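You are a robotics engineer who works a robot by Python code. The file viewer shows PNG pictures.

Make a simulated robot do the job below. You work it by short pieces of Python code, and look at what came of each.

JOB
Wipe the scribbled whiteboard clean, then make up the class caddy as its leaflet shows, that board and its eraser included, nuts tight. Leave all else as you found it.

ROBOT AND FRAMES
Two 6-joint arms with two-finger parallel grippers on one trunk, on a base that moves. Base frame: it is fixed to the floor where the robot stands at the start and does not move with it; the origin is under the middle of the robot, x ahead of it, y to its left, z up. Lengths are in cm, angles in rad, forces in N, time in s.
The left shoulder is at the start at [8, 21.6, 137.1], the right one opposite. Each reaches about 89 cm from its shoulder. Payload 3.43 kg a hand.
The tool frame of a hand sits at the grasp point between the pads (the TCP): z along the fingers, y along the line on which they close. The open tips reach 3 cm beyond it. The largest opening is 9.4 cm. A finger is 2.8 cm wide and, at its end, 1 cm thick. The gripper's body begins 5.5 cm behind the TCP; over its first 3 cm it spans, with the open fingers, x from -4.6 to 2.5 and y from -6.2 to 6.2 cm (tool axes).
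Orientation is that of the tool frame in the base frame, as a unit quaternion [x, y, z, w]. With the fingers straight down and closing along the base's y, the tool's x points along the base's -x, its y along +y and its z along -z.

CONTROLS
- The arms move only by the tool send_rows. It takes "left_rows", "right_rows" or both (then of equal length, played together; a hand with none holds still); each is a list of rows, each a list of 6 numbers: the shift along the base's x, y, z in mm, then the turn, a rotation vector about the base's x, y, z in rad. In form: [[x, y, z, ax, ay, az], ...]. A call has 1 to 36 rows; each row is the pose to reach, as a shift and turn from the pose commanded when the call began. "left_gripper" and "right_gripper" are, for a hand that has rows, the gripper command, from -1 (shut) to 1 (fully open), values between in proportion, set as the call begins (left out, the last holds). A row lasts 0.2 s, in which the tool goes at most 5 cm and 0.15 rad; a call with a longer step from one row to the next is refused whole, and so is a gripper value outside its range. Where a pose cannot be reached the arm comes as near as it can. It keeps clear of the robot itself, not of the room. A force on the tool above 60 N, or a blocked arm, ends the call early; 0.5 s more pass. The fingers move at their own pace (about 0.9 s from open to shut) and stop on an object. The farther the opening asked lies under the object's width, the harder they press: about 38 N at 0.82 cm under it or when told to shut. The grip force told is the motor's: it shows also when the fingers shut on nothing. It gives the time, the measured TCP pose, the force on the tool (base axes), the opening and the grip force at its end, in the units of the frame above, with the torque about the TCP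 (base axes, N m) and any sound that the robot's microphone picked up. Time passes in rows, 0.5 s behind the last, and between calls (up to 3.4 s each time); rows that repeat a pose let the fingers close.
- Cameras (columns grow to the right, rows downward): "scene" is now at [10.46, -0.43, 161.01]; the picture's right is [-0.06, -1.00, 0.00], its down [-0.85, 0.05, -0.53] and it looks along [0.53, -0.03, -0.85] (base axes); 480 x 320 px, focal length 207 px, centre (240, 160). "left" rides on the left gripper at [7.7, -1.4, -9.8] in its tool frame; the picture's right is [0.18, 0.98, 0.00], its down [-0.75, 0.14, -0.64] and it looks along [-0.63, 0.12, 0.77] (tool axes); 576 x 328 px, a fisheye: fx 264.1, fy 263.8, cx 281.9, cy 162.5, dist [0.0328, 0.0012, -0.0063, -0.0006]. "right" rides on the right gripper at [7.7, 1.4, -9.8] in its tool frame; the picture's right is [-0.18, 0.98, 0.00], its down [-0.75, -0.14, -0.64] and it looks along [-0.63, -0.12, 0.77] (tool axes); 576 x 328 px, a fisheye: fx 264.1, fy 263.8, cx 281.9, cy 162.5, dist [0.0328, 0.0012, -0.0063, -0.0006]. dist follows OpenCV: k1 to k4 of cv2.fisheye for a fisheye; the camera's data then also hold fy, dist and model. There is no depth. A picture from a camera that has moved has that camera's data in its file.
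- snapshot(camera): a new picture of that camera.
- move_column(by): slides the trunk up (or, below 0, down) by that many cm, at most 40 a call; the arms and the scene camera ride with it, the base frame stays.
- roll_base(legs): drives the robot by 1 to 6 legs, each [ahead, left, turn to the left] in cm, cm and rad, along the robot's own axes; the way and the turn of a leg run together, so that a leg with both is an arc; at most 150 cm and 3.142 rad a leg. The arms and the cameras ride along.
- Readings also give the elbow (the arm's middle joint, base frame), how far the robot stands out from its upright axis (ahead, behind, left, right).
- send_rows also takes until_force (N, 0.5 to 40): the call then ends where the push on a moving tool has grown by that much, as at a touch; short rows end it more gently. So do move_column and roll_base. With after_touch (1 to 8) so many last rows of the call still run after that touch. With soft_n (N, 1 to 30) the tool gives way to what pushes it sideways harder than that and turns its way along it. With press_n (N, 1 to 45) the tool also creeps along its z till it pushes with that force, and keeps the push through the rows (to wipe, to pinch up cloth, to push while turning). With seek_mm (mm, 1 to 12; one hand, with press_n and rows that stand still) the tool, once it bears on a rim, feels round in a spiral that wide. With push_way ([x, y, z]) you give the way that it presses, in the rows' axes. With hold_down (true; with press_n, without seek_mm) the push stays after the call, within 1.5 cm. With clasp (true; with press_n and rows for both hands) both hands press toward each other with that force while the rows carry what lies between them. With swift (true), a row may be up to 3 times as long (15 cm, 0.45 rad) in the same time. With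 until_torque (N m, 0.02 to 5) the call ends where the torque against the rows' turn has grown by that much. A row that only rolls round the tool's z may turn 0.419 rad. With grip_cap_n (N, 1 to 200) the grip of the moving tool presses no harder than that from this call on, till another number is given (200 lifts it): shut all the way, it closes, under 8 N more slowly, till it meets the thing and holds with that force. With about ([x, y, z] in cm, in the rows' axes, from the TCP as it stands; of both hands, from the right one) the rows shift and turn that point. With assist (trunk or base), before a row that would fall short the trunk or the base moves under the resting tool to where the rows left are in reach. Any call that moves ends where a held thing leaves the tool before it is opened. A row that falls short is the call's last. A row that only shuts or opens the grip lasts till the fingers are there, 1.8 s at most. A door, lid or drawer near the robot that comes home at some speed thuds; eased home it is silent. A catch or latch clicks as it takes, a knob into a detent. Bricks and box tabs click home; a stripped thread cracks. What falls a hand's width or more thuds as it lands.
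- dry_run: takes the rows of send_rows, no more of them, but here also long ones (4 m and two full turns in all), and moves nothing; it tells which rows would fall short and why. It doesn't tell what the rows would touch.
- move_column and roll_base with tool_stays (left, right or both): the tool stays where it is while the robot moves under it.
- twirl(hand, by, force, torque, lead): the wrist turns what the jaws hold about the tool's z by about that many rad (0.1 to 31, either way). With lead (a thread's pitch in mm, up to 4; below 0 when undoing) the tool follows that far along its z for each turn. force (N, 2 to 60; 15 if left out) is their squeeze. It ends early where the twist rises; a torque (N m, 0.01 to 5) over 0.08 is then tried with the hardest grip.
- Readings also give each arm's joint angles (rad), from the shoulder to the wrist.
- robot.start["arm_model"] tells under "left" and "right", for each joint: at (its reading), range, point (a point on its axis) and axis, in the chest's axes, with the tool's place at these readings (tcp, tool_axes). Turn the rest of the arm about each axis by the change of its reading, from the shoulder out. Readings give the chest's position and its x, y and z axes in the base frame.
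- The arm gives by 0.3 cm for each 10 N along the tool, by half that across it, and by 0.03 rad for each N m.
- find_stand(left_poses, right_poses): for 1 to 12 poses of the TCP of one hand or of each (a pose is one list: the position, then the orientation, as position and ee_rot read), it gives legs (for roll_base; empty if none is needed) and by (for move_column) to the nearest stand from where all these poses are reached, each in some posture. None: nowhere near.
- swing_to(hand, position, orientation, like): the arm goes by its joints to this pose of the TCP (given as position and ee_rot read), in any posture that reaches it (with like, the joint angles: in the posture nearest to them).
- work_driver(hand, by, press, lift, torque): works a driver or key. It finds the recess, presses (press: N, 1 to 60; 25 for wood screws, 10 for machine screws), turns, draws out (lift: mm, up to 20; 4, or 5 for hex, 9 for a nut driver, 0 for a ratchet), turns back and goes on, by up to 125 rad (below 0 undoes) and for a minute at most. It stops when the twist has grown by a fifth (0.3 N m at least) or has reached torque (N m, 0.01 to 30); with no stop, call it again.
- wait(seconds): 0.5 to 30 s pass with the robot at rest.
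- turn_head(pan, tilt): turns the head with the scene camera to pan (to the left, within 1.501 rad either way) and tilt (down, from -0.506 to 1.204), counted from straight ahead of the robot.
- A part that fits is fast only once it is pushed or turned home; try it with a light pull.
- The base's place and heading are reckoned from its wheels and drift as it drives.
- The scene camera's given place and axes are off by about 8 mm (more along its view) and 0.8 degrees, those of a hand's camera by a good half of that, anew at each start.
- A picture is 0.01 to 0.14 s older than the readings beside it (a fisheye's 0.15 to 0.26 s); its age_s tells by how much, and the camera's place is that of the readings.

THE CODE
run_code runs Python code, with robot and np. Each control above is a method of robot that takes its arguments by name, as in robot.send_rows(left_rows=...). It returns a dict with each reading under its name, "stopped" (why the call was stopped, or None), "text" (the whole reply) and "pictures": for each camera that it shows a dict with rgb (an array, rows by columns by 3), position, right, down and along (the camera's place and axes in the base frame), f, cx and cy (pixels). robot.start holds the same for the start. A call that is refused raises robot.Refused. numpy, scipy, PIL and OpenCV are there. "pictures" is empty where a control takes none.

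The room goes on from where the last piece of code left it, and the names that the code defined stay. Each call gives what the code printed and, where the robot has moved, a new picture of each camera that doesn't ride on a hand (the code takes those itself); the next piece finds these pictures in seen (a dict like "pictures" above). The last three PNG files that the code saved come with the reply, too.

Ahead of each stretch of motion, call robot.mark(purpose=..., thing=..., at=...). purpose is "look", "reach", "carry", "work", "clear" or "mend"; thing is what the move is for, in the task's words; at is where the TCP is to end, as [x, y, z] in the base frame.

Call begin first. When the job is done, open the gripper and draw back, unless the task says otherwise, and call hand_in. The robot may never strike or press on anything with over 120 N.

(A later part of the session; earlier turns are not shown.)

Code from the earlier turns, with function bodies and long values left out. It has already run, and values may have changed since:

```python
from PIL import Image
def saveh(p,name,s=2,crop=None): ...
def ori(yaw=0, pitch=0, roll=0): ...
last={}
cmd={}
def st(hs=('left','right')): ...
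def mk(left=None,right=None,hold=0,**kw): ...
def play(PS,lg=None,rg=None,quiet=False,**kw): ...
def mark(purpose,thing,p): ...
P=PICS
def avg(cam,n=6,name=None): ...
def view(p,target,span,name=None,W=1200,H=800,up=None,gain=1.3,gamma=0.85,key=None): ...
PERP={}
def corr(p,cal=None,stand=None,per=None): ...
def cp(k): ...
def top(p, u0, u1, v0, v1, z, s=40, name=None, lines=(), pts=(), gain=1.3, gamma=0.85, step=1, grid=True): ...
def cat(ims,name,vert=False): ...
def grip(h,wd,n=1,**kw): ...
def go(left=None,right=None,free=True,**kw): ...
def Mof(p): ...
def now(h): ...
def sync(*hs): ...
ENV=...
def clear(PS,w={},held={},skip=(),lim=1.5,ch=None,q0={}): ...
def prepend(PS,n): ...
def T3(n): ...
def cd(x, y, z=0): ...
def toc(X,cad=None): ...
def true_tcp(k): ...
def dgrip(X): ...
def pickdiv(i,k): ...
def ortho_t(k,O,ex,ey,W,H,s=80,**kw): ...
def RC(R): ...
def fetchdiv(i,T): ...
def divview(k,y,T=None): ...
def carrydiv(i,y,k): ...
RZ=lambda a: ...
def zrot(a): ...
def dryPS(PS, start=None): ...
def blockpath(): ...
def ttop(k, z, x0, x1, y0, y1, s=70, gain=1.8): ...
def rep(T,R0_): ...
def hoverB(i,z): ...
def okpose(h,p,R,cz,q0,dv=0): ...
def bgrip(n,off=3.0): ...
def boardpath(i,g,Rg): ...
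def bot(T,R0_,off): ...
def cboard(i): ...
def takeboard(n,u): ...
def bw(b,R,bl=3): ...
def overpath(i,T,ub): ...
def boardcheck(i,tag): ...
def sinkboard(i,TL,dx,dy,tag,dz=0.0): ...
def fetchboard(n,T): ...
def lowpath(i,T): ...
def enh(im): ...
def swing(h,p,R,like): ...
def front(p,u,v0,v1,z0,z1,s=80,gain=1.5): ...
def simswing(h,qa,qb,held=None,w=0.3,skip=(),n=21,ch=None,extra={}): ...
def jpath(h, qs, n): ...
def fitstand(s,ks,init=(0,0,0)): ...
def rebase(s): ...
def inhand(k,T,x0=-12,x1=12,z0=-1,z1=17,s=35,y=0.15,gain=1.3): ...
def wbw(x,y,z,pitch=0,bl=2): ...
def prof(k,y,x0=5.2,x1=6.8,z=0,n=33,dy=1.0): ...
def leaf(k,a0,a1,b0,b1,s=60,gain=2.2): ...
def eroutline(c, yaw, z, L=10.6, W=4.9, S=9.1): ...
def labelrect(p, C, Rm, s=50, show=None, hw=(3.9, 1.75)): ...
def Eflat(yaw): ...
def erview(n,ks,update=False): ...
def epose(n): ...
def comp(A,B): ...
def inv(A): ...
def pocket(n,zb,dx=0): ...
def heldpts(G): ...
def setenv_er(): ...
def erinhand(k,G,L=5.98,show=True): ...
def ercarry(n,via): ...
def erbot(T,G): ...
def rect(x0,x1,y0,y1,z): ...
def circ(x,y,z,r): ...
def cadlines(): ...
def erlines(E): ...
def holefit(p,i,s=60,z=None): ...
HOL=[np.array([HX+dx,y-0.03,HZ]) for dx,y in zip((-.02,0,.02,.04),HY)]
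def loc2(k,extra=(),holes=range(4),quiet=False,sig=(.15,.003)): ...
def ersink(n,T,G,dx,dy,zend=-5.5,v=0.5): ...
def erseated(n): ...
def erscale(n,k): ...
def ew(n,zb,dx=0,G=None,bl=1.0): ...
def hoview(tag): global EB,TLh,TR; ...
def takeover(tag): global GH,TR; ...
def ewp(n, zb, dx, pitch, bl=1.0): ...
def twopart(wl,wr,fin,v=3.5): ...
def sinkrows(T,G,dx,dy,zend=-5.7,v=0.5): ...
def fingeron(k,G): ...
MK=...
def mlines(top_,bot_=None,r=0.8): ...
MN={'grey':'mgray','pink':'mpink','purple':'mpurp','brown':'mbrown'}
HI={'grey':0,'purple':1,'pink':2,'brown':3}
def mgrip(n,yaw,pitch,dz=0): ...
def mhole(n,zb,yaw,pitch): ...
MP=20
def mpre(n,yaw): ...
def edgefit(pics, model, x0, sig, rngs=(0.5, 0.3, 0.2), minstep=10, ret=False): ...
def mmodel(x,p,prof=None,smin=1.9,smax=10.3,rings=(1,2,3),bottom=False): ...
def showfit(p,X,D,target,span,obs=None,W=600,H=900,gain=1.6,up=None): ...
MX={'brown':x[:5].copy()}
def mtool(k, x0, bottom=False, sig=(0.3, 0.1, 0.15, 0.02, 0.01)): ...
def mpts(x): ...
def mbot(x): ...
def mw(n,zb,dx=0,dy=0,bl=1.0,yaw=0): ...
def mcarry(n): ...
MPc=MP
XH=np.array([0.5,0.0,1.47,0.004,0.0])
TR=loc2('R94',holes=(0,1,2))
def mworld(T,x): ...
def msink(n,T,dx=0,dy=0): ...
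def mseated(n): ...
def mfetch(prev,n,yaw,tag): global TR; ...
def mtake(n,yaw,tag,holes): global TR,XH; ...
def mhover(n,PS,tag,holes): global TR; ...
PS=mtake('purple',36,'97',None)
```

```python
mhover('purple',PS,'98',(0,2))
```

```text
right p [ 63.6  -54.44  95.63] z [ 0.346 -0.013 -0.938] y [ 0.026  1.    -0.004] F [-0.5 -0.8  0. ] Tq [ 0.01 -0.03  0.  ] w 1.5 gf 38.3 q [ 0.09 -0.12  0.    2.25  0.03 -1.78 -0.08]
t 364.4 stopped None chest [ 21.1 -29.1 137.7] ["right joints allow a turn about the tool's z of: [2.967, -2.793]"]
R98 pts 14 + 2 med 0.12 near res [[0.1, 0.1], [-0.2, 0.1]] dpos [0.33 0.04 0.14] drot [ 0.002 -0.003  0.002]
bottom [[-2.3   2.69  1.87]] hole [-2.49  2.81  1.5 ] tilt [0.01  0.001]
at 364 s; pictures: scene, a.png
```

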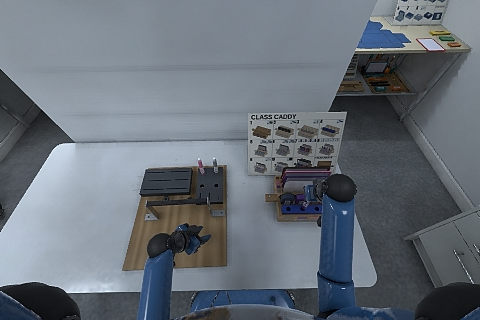

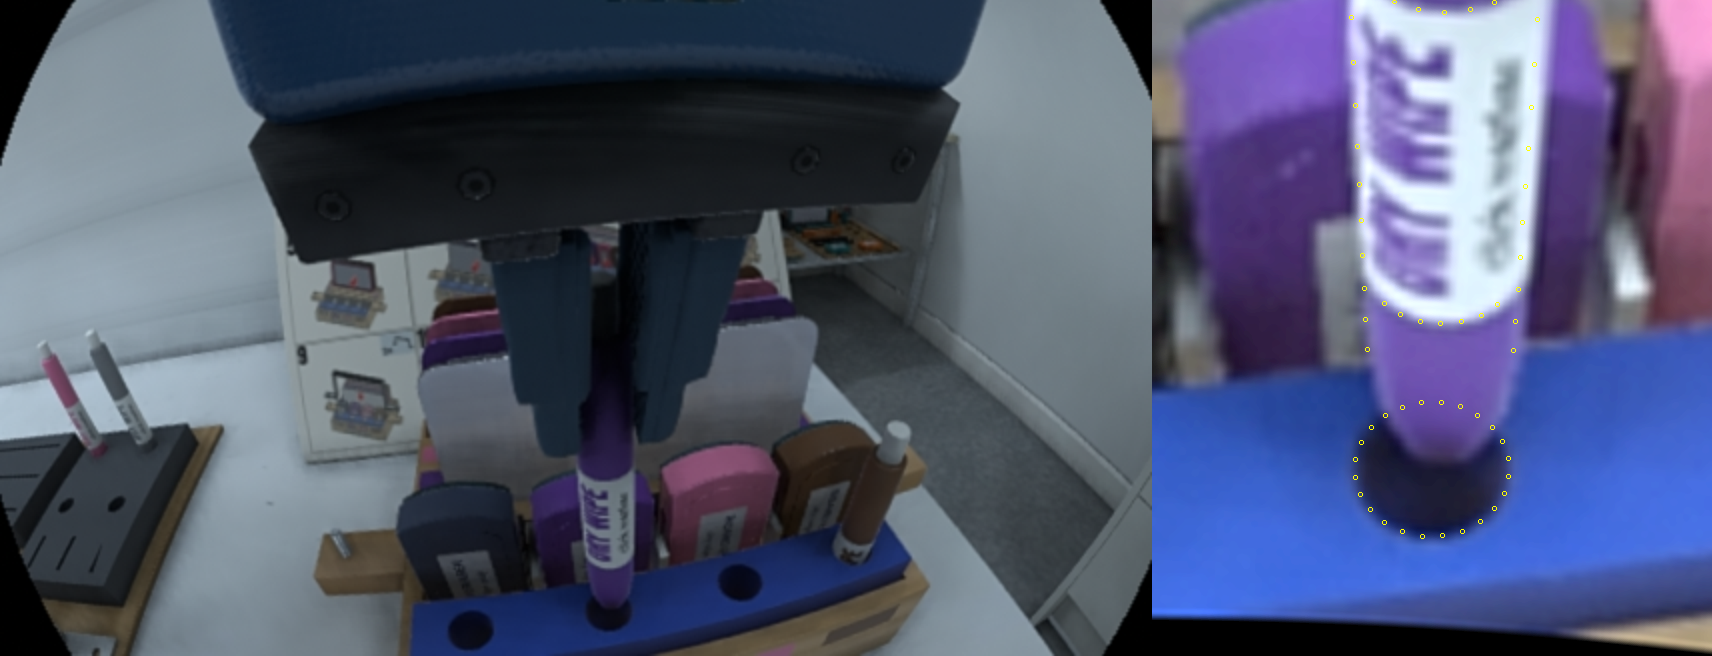

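```python
def msink(n,T,dx=0,dy=0):
    xw=mworld(T,XH);b=toc(xw[:3]+14*np.r_[xw[3:],-1])[0];cmd['right']=T;z0=now('right')[0][2]
    d=lambda z,e=0:T[0]+cd(dx+e,dy,z-b[2])-cd(0,0,0)
    go(None,[(d(b[2]-0.2),T[1],0),(d(-5.75,6*xw[3]),T[1])],free=False,v=0.5,until_force=2.5)
    zb=b[2]+now('right')[0][2]-z0;print('bottom z',zb.round(2));return zb
def mfetch(prev,n,yaw,tag,pitch=None):
    global TR,MPc
    mseated(prev);sync('right');pr,Rr=cmd['right'];MPc=pitch or MP;G=mgrip(n,yaw,MPc);r=np.array([np.cos(np.radians(yaw)),np.sin(np.radians(yaw)),0])
    T=(G[0]-np.array([.3,.12,.05])-3.0*r+[0,0,2.8],G[1])
    PS=mk(None,[(pr+[-1.2,0,6.8],Rr,2),(np.array([68,-37,96.]),ori(yaw*.55,MPc),6),(T[0]-3.5*r+[0,-1,3.0],T[1],3),T],v=4,w=.13)
    clear(PS,w={'right':3.8},lim=2.5);clear({'right':[G]},w={'right':3.8},lim=2.5)
    if not dryPS({'right':PS['right']+[(G[0]-np.array([.2,.05,.15]),G[1])]}): return False
    mark('reach',n+' marker',G[0]);play(prepend(PS,3),rg=3.8)
    avg('right',6,'R'+tag);TR=loc2('R'+tag)
    x,sd=edgefit([cp('R'+tag)],mmodel,MX[n],[.3,.3,.03,.004,.004],rngs=(.4,.3,.2));print(n,MX[n].round(3),'->',x.round(3),sd.round(3));MX[n]=x;MK[n]=x[:3]+np.r_[3*x[3:5],0]
    cat([Image.fromarray(P['R'+tag]['rgb']).resize((1152,656)).rotate(180),showfit(cp('R'+tag),*mmodel(x,cp('R'+tag)),x[:3]-[0,0,6],7,W=400,H=656,up=np.array([0,0,1.]))],'a');return True
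zb=msink('purple',TR,-0.15,0.15)
avg('right',3,'R99');saveh(P['R99'],'b.png')
if zb<-5.0 and last['stopped']: mfetch('purple','grey',30,'100')
```

```text
right p [ 63.31 -54.29  88.48] z [ 0.344 -0.012 -0.939] y [ 0.026  1.    -0.004] F [-0.1 -0.1  1.9] Tq [-0.01  0.03 -0.02] w 1.5 gf 38.1 q [ 0.09 -0.19  0.    2.08  0.03 -1.54 -0.09]
t 368.6 stopped stopped in row 18 (right hand): the force on the tool changed by as much as was asked; the commanded pose now lies on the row's line, as far along as the tool got chest [ 21.1 -29.1 137.7] ["right joints allow a turn about the tool's z of: [2.967, -2.793]", "stopped in row 18 (right hand): the force on the tool changed by as much as was asked; the commanded pose now lies on the row's line, as far along as the tool got"]
bottom z -5.21
14 rows; near: {('right', 'fing', 'geraser'): (1.84, 0), ('right', 'fing', 'pink'): (1.76, 0), ('right', 'fing', 'purple'): (1.75, 0), ('right', 'fing', 'cmpurple'): (0.9, 0), ('right', 'fing', 'mgray'): (1.57, 13)} | IK trouble: [] | q end {'right': [-0.54, 0.57, 0.0, 1.15, 0.0, -1.37, -0.01]}
1 rows; near: {('right', 'fing', 'mgray'): (0.73, 0), ('right', 'fing', 'mpink'): (2.34, 0)} | IK trouble: [] | q end {'right': [-0.54, 0.71, 0.0, 0.82, 0.0, -1.18, -0.01]}
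dry: every row is in reach
right p [ 82.08 -20.34  91.12] z [ 0.302  0.167 -0.938] y [-0.495  0.869 -0.005] F [0.2 0.3 0.1] Tq [-0.01  0.01  0.03] w 3.8 gf 0.1 q [-0.55  0.57  0.    1.15 -0.   -1.37  0.  ]
t 373.1 stopped None chest [ 21.1 -29.1 137.7] ["right joints allow a turn about the tool's z of: [2.967, -2.967]"]
R100 pts 11 + 0 med 0.12 near res [] dpos [0.31 0.16 0.1 ] drot [-0.001 -0.002  0.004]
edges [50] med 0.34
grey [ 85.454 -18.496  89.687  -0.008  -0.007] -> [ 85.448 -18.524  89.683  -0.006  -0.003] [0.038 0.021 0.029 0.003 0.003]
at 373 s; pictures: scene, b.png, a.png
```

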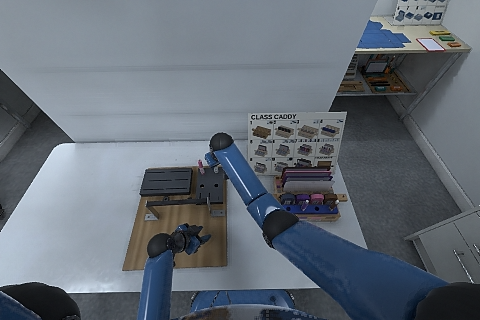

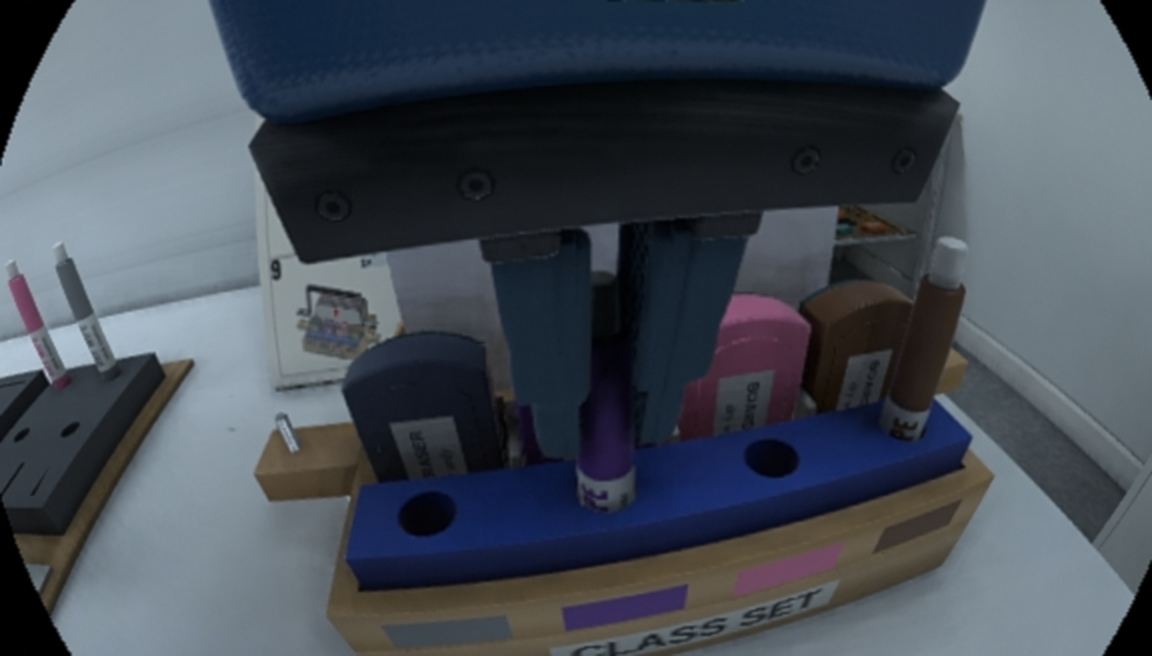

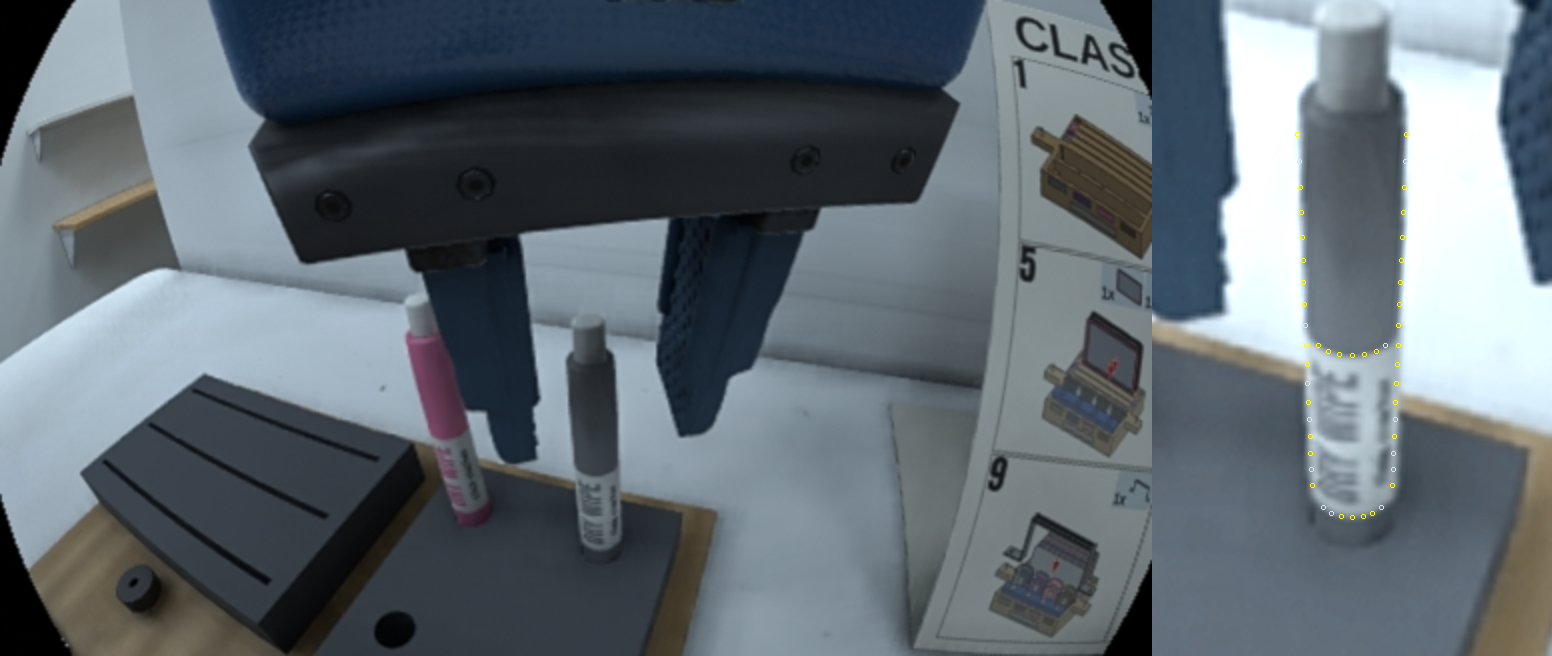

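```python
PS=mtake('grey',30,'101',None)
```

```text
right p [ 84.46 -18.99  88.51] z [ 0.293  0.17  -0.941] y [-0.495  0.869  0.003] F [ 0.6 -0.7  0.6] Tq [-0.01 -0.01  0.01] w 1.5 gf 37.9 q [-0.55  0.69  0.    0.86  0.   -1.21 -0.  ]
t 376.6 stopped None chest [ 21.1 -29.1 137.7] ['left_mean force: [0.04, -0.02, 0.13]', 'right_mean force: [0.07, 0.18, -0.11]', "right joints allow a turn about the tool's z of: [2.967, -2.967]"]
edges [47] med 0.4
marker in hand [0.411 0.037 1.387 0.008 0.003] [0.082 0.03  0.072 0.005 0.004]
22 rows; near: {('right', 'held', 'table'): (1.0, 0), ('right', 'held', 'tray'): (0.35, 0), ('right', 'held', 'mrack'): (-1.65, 0), ('right', 'held', 'cblock'): (0.45, 21), ('right', 'held', 'geraser'): (2.28, 17), ('right', 'held', 'caddy'): (2.0, 21)} | IK trouble: [] | q end {'right': [-0.11, -0.11, 0.0, 2.25, -0.04, -1.79, 0.1]}
dry: every row is in reach
at 377 s; pictures: scene
```

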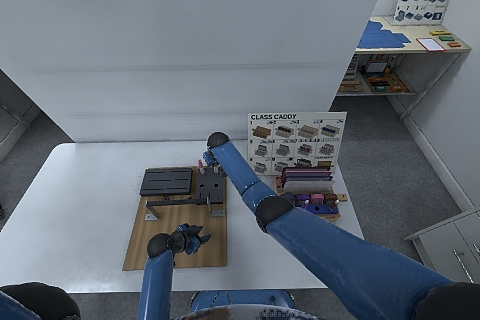

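```python
mhover('grey',PS,'102',(2,))
```

```text
right p [ 63.6  -48.75  95.93] z [ 0.341 -0.009 -0.94 ] y [ 0.024  1.    -0.001] F [-0.2  1.1 -0.1] Tq [-0.02 -0.02 -0.01] w 1.5 gf 38.2 q [-0.11 -0.12  0.    2.26 -0.04 -1.79  0.09]
t 381.3 stopped None chest [ 21.1 -29.1 137.7] ["right joints allow a turn about the tool's z of: [2.793, -2.967]"]
R102 pts 11 + 1 med 0.15 near res [[-0.0, -0.1]] dpos [0.27 0.1  0.02] drot [ 0.001 -0.003 -0.   ]
bottom [[-2.53  8.38  2.08]] hole [-2.51  8.49  1.5 ] tilt [0.01  0.002]
at 381 s; pictures: scene, a.png
```

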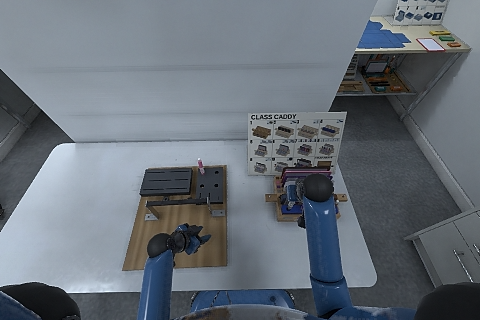

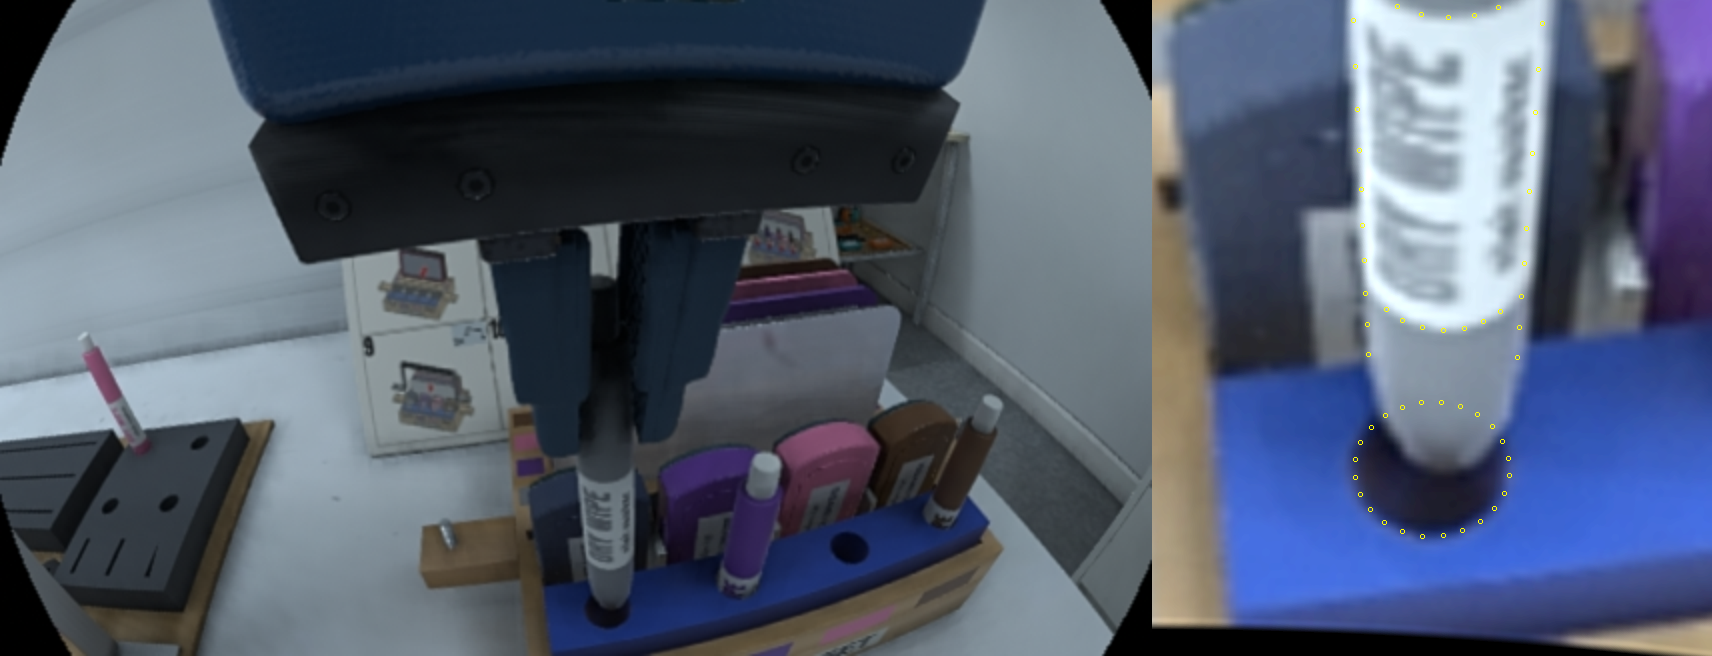

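```python
zb=msink('grey',TR,0.0,0.14)
avg('right',3,'R103');saveh(P['R103'],'b.png')
if zb<-5.0 and last['stopped']: mfetch('grey','pink',35,'104',pitch=24)
```

```text
right p [ 63.57 -48.81  88.67] z [ 0.34  -0.008 -0.94 ] y [0.024 1.    0.   ] F [-1.5  0.9  1.1] Tq [0.03 0.07 0.02] w 1.5 gf 37.5 q [-0.11 -0.18  0.    2.08 -0.04 -1.55  0.1 ]
t 385.3 stopped stopped in row 18 (right hand): the force on the tool changed by as much as was asked; the commanded pose now lies on the row's line, as far along as the tool got chest [ 21.1 -29.1 137.7] ["right joints allow a turn about the tool's z of: [2.793, -2.967]", "stopped in row 18 (right hand): the force on the tool changed by as much as was asked; the commanded pose now lies on the row's line, as far along as the tool got"]
bottom z -5.18
14 rows; near: {('right', 'fing', 'geraser'): (1.82, 0), ('right', 'fing', 'purple'): (1.82, 0), ('right', 'fing', 'cmpurple'): (1.01, 0), ('right', 'fing', 'cmgrey'): (0.7, 0), ('right', 'fing', 'mpink'): (1.62, 13)} | IK trouble: [] | q end {'right': [-0.63, 0.64, 0.0, 1.01, 0.01, -1.23, -0.01]}
1 rows; near: {('right', 'fing', 'mpink'): (0.59, 0)} | IK trouble: [] | q end {'right': [-0.63, 0.83, 0.0, 0.57, 0.01, -0.98, -0.02]}
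dry: every row is in reach
right p [ 81.92 -14.04  90.83] z [ 0.328  0.237 -0.914] y [-0.573  0.82   0.007] F [ 0.8 -0.3  0.3] Tq [ 0.01 -0.    0.02] w 3.8 gf 0.0 q [-0.63  0.64  0.    1.01  0.01 -1.23 -0.01]
t 389.8 stopped None chest [ 21.1 -29.1 137.7] ["right joints allow a turn about the tool's z of: [2.967, -2.967]"]
R104 pts 1 + 0 med 4.0 near res [] dpos [-0.06  0.11 -0.17] drot [0.002 0.002 0.   ]
edges [47] med 0.23
pink [ 85.318 -11.997  89.661   0.002  -0.005] -> [ 84.811 -12.116  89.655   0.002  -0.003] [0.038 0.024 0.029 0.003 0.003]
at 390 s; pictures: scene, b.png, a.png
```

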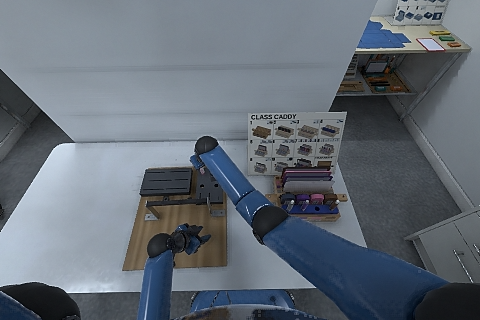

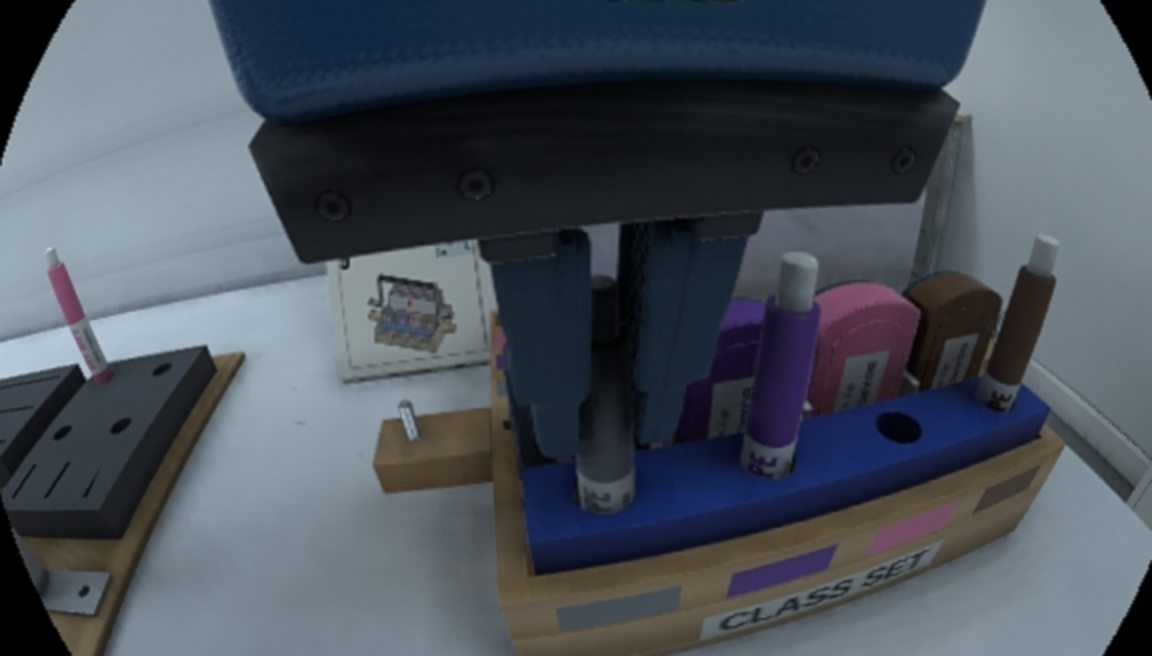

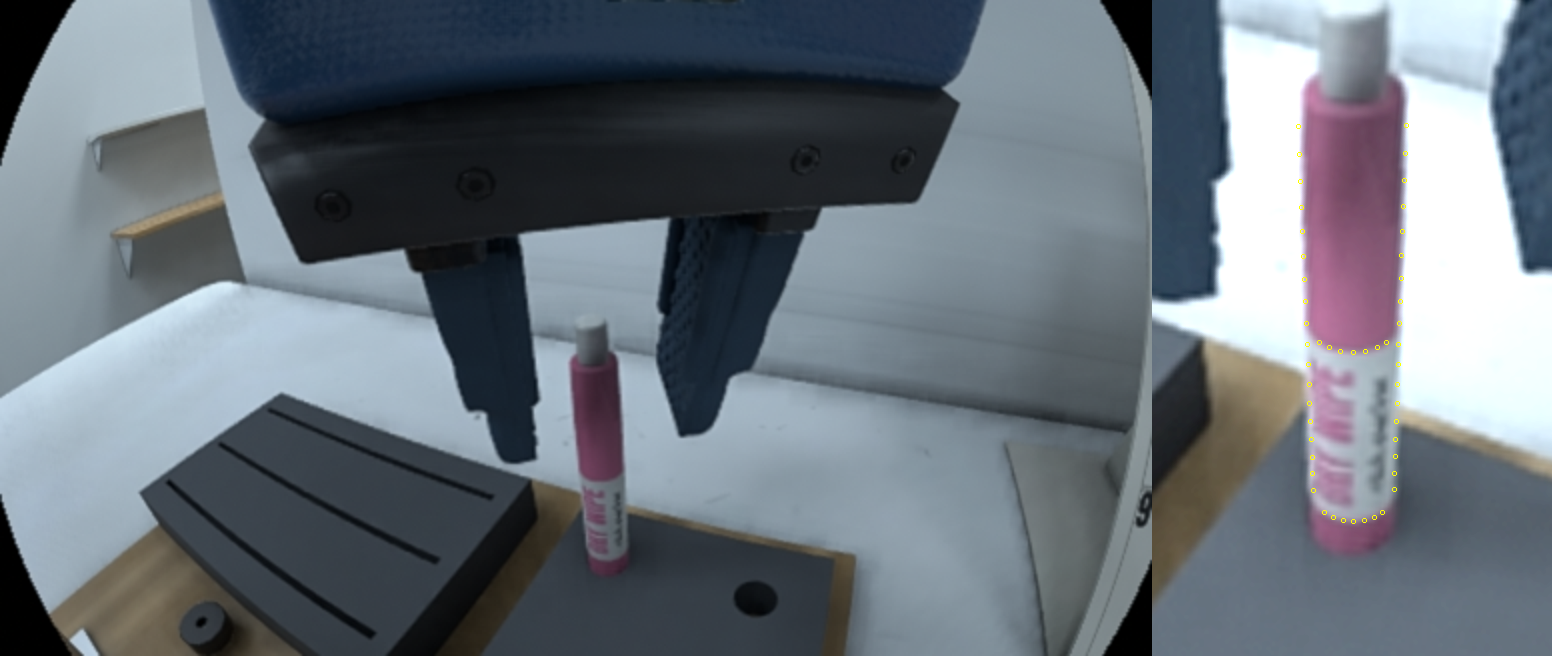

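```python
def setper(k,dp,dr=(0,0,0)):
    M=Mof(corr(P[k]));PERP[k]=np.r_[M.T@np.array(dp,float),M.T@np.array(dr,float)];return true_tcp(k)
TR=setper('R104',(.3,.16,.09),(0,-.002,.003))
x,sd=edgefit([cp('R104')],mmodel,np.r_[85.3,-12,89.68,0,-.003],[.3,.3,.03,.004,.004],rngs=(.4,.3,.2));print(x.round(3));MX['pink']=x;MK['pink']=x[:3]+np.r_[3*x[3:5],0]
def mcarry(n):
    sync('right');p0,R0=cmd['right']
    wr=[(p0+[0,0,4.2],R0,1.0),(p0+[-2,-5,7.5],R0,4),(np.array([62,-37,98.]),ori(15,MPc),5),mw(n,3.8,-5.2,6,2),mw(n,3.6,-4.5,0,1.5),mw(n,3.1,bl=.6)]
    L=mk(None,[(p0+[0,0,3.2],R0)],v=1.2)['right'][:-1];c_=cmd['right'];cmd['right']=L[-1]
    A=mk(None,wr,v=3.6,w=.13)['right'];cmd['right']=A[-1];B=mk(None,[mw(n,2.0)],n=4)['right'];cmd['right']=c_
    return {'right':L+A+B}
KH=np.array([0.29,0.12,0.0])
PS=mtake('pink',35,'105',None)
```

```text
edges [48] med 0.28
[ 85.424 -11.948  89.696  -0.002  -0.001]
right p [ 84.53 -12.58  88.06] z [ 0.33   0.236 -0.914] y [-0.573  0.82   0.005] F [-0.7  0.4  1.1] Tq [ 0.01 -0.04  0.  ] w 1.48 gf 37.8 q [-0.62  0.8   0.    0.63  0.01 -1.01 -0.02]
t 393.7 stopped None chest [ 21.1 -29.1 137.7] ['left_mean force: [0.18, -0.13, 0.14]', 'right_mean force: [0.09, -0.11, 0.54]', "right joints allow a turn about the tool's z of: [2.967, -2.967]"]
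edges [48] med 0.35
marker in hand [ 0.548 -0.02   1.42   0.006 -0.   ] [0.084 0.027 0.066 0.005 0.003]
28 rows; near: {('right', 'held', 'table'): (0.66, 0), ('right', 'held', 'tray'): (0.01, 0), ('right', 'held', 'mrack'): (-1.69, 0), ('right', 'held', 'cblock'): (0.45, 27), ('right', 'held', 'pink'): (2.26, 27), ('right', 'held', 'caddy'): (2.0, 27)} | IK trouble: [] | q end {'right': [0.29, -0.13, 0.0, 2.25, 0.12, -1.71, -0.25]}
dry: every row is in reach
at 394 s; pictures: scene
```

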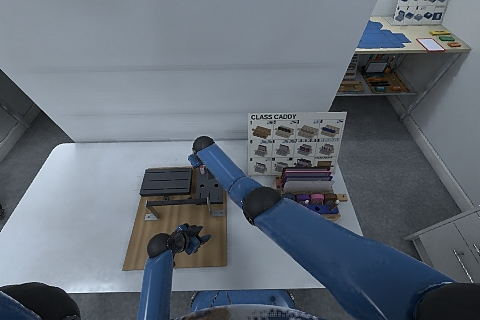

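```python
mhover('pink',PS,'106',())
```

```text
right p [ 63.31 -59.83  96.07] z [ 0.409 -0.013 -0.913] y [ 0.029  1.    -0.001] F [-0.1  0.4  0.1] Tq [-0.03 -0.01  0.01] w 1.48 gf 37.6 q [ 0.29 -0.13  0.    2.26  0.12 -1.72 -0.25]
t 399.6 stopped None chest [ 21.1 -29.1 137.7] ["right joints allow a turn about the tool's z of: [3.142, -2.618]"]
R106 pts 12 + 0 med 0.17 near res [] dpos [0.16 0.12 0.09] drot [ 0.001 -0.003  0.   ]
bottom [[-2.54 -2.94  2.36]] hole [-2.47 -2.87  1.5 ] tilt [ 0.011 -0.001]
at 400 s; pictures: scene, a.png
```

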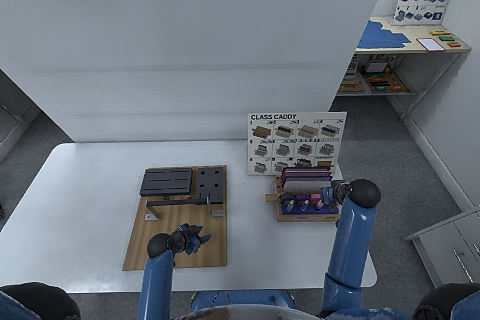

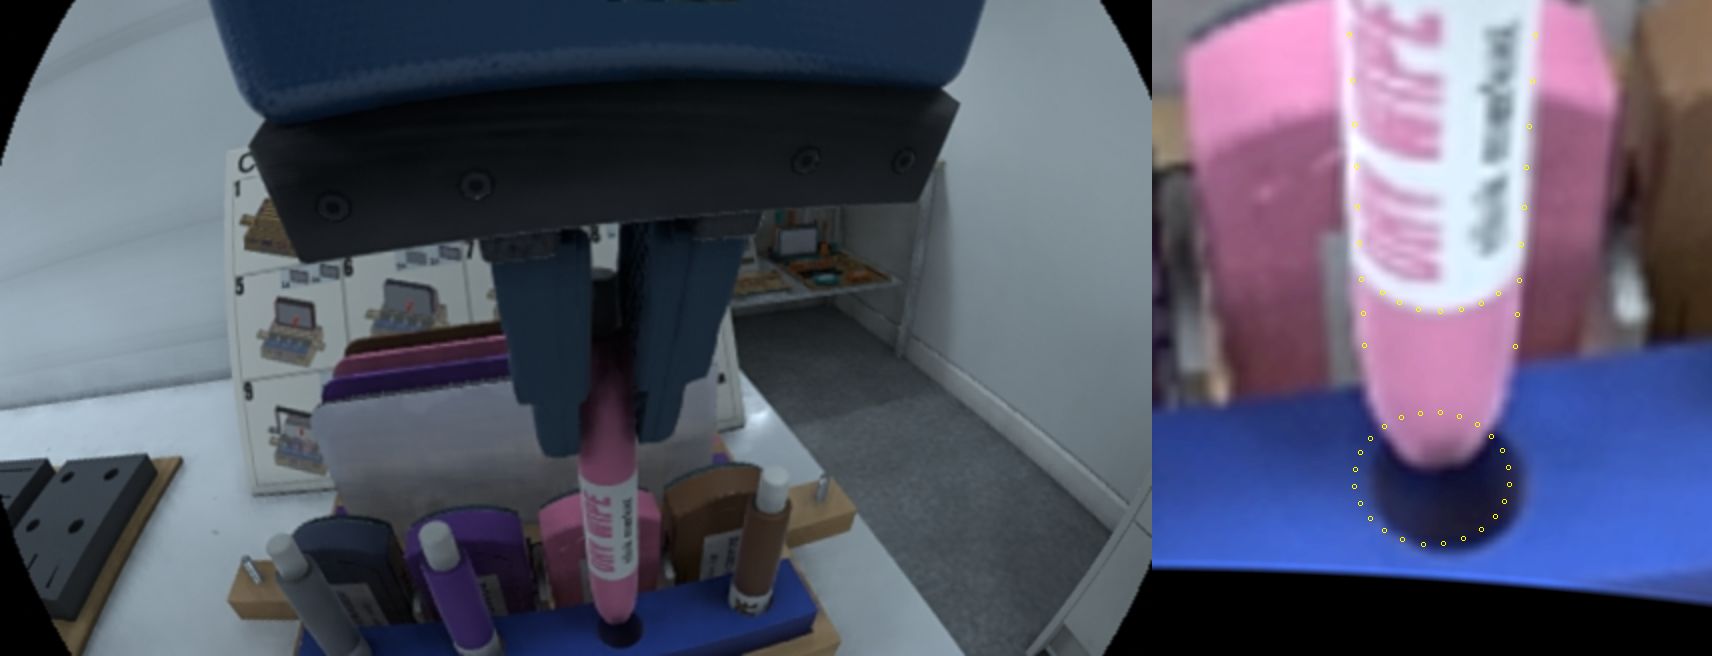

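```python
zb=msink('pink',TR,-0.03,-0.12)
avg('right',4,'R107');saveh(P['R107'],'b.png');mseated('pink')
```

```text
right p [ 63.15 -60.    88.42] z [ 0.407 -0.01  -0.913] y [0.029 1.    0.002] F [-0.4 -0.3  0.7] Tq [0.06 0.04 0.02] w 1.48 gf 38.0 q [ 0.3  -0.2   0.    2.07  0.12 -1.46 -0.28]
t 403.9 stopped stopped in row 19 (right hand): the force on the tool changed by as much as was asked; the commanded pose now lies on the row's line, as far along as the tool got chest [ 21.1 -29.1 137.7] ["right joints allow a turn about the tool's z of: [3.142, -2.618]", "stopped in row 19 (right hand): the force on the tool changed by as much as was asked; the commanded pose now lies on the row's line, as far along as the tool got"]
bottom z -5.28
at 404 s; pictures: scene, b.png
```

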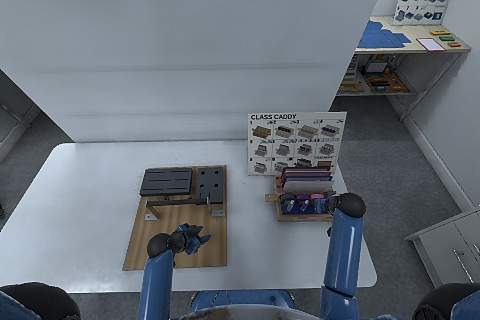

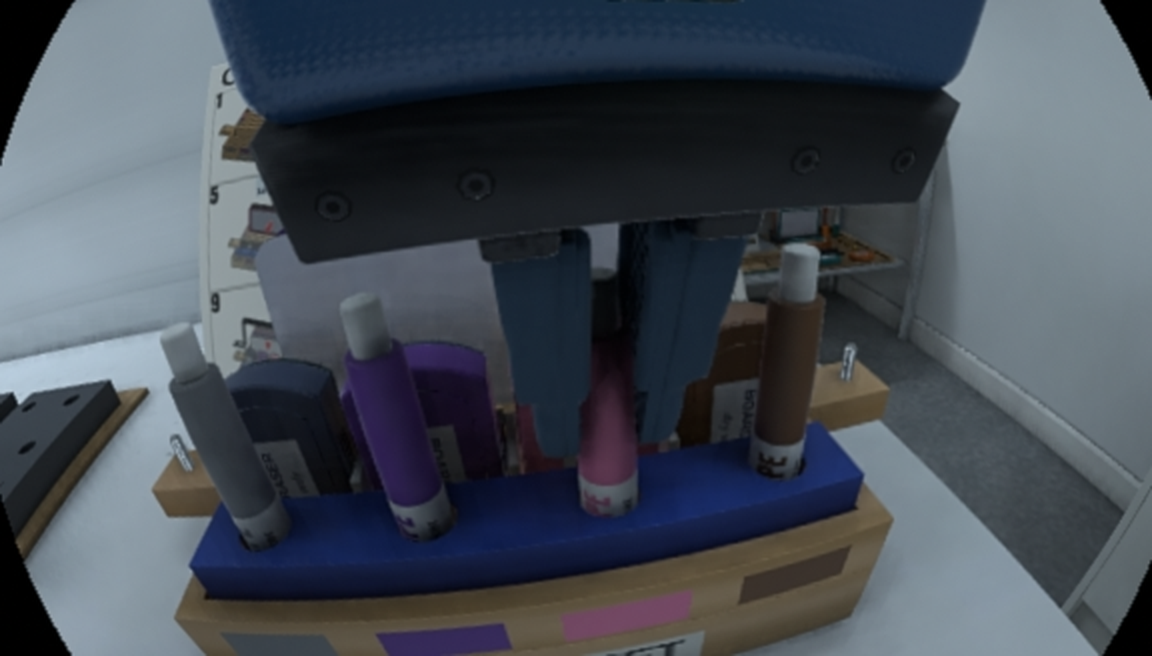

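```python
for k in ('L84','L78','L79','L89','R78','R79','L68','R91','R96','R92'):
    if k not in PERP or k in ('L89',): loc2(k)
ims=[Image.fromarray(view(cp(k),t,s,W=620,H=620,gain=2.0)['rgb']) for k,t,s in [('L84',(66.5,-17,88.5),8),('R91',(66.5,-17,89),7),('R96',(65.5,6,89),9)]]
cat(ims,'a')
ims=[Image.fromarray(view(cp(k),t,s,W=620,H=620,gain=2.0,up=np.array([0,0,1.]))['rgb']) for k,t,s in [('L89',(66.3,-15,88.5),9),('L78',(65.5,6,88),8),('L68',(65.5,5,89),8)]]
cat(ims,'b')
cat([top(cp('L79'),62.5,68.5,4.5,13,76.15,100,gain=1.8),top(cp('L84'),63.5,69.5,-24,-15.5,76.15,100,gain=1.8)],'c')
```

```text
L84 pts 14 + 0 med 0.18 near res [] dpos [0.32 0.3  0.02] drot [-0.001 -0.001  0.009]
L78 pts 3 + 0 med 0.53 near res [] dpos [ 0.12  0.07 -0.05] drot [0.001 0.    0.004]
L79 pts 4 + 0 med 0.3 near res [] dpos [ 0.13  0.08 -0.08] drot [0.002 0.001 0.004]
L89 pts 21 + 0 med 0.11 near res [] dpos [0.14 0.03 0.01] drot [ 0.001 -0.001  0.002]
at 404 s; pictures: a.png, b.png, c.png
```

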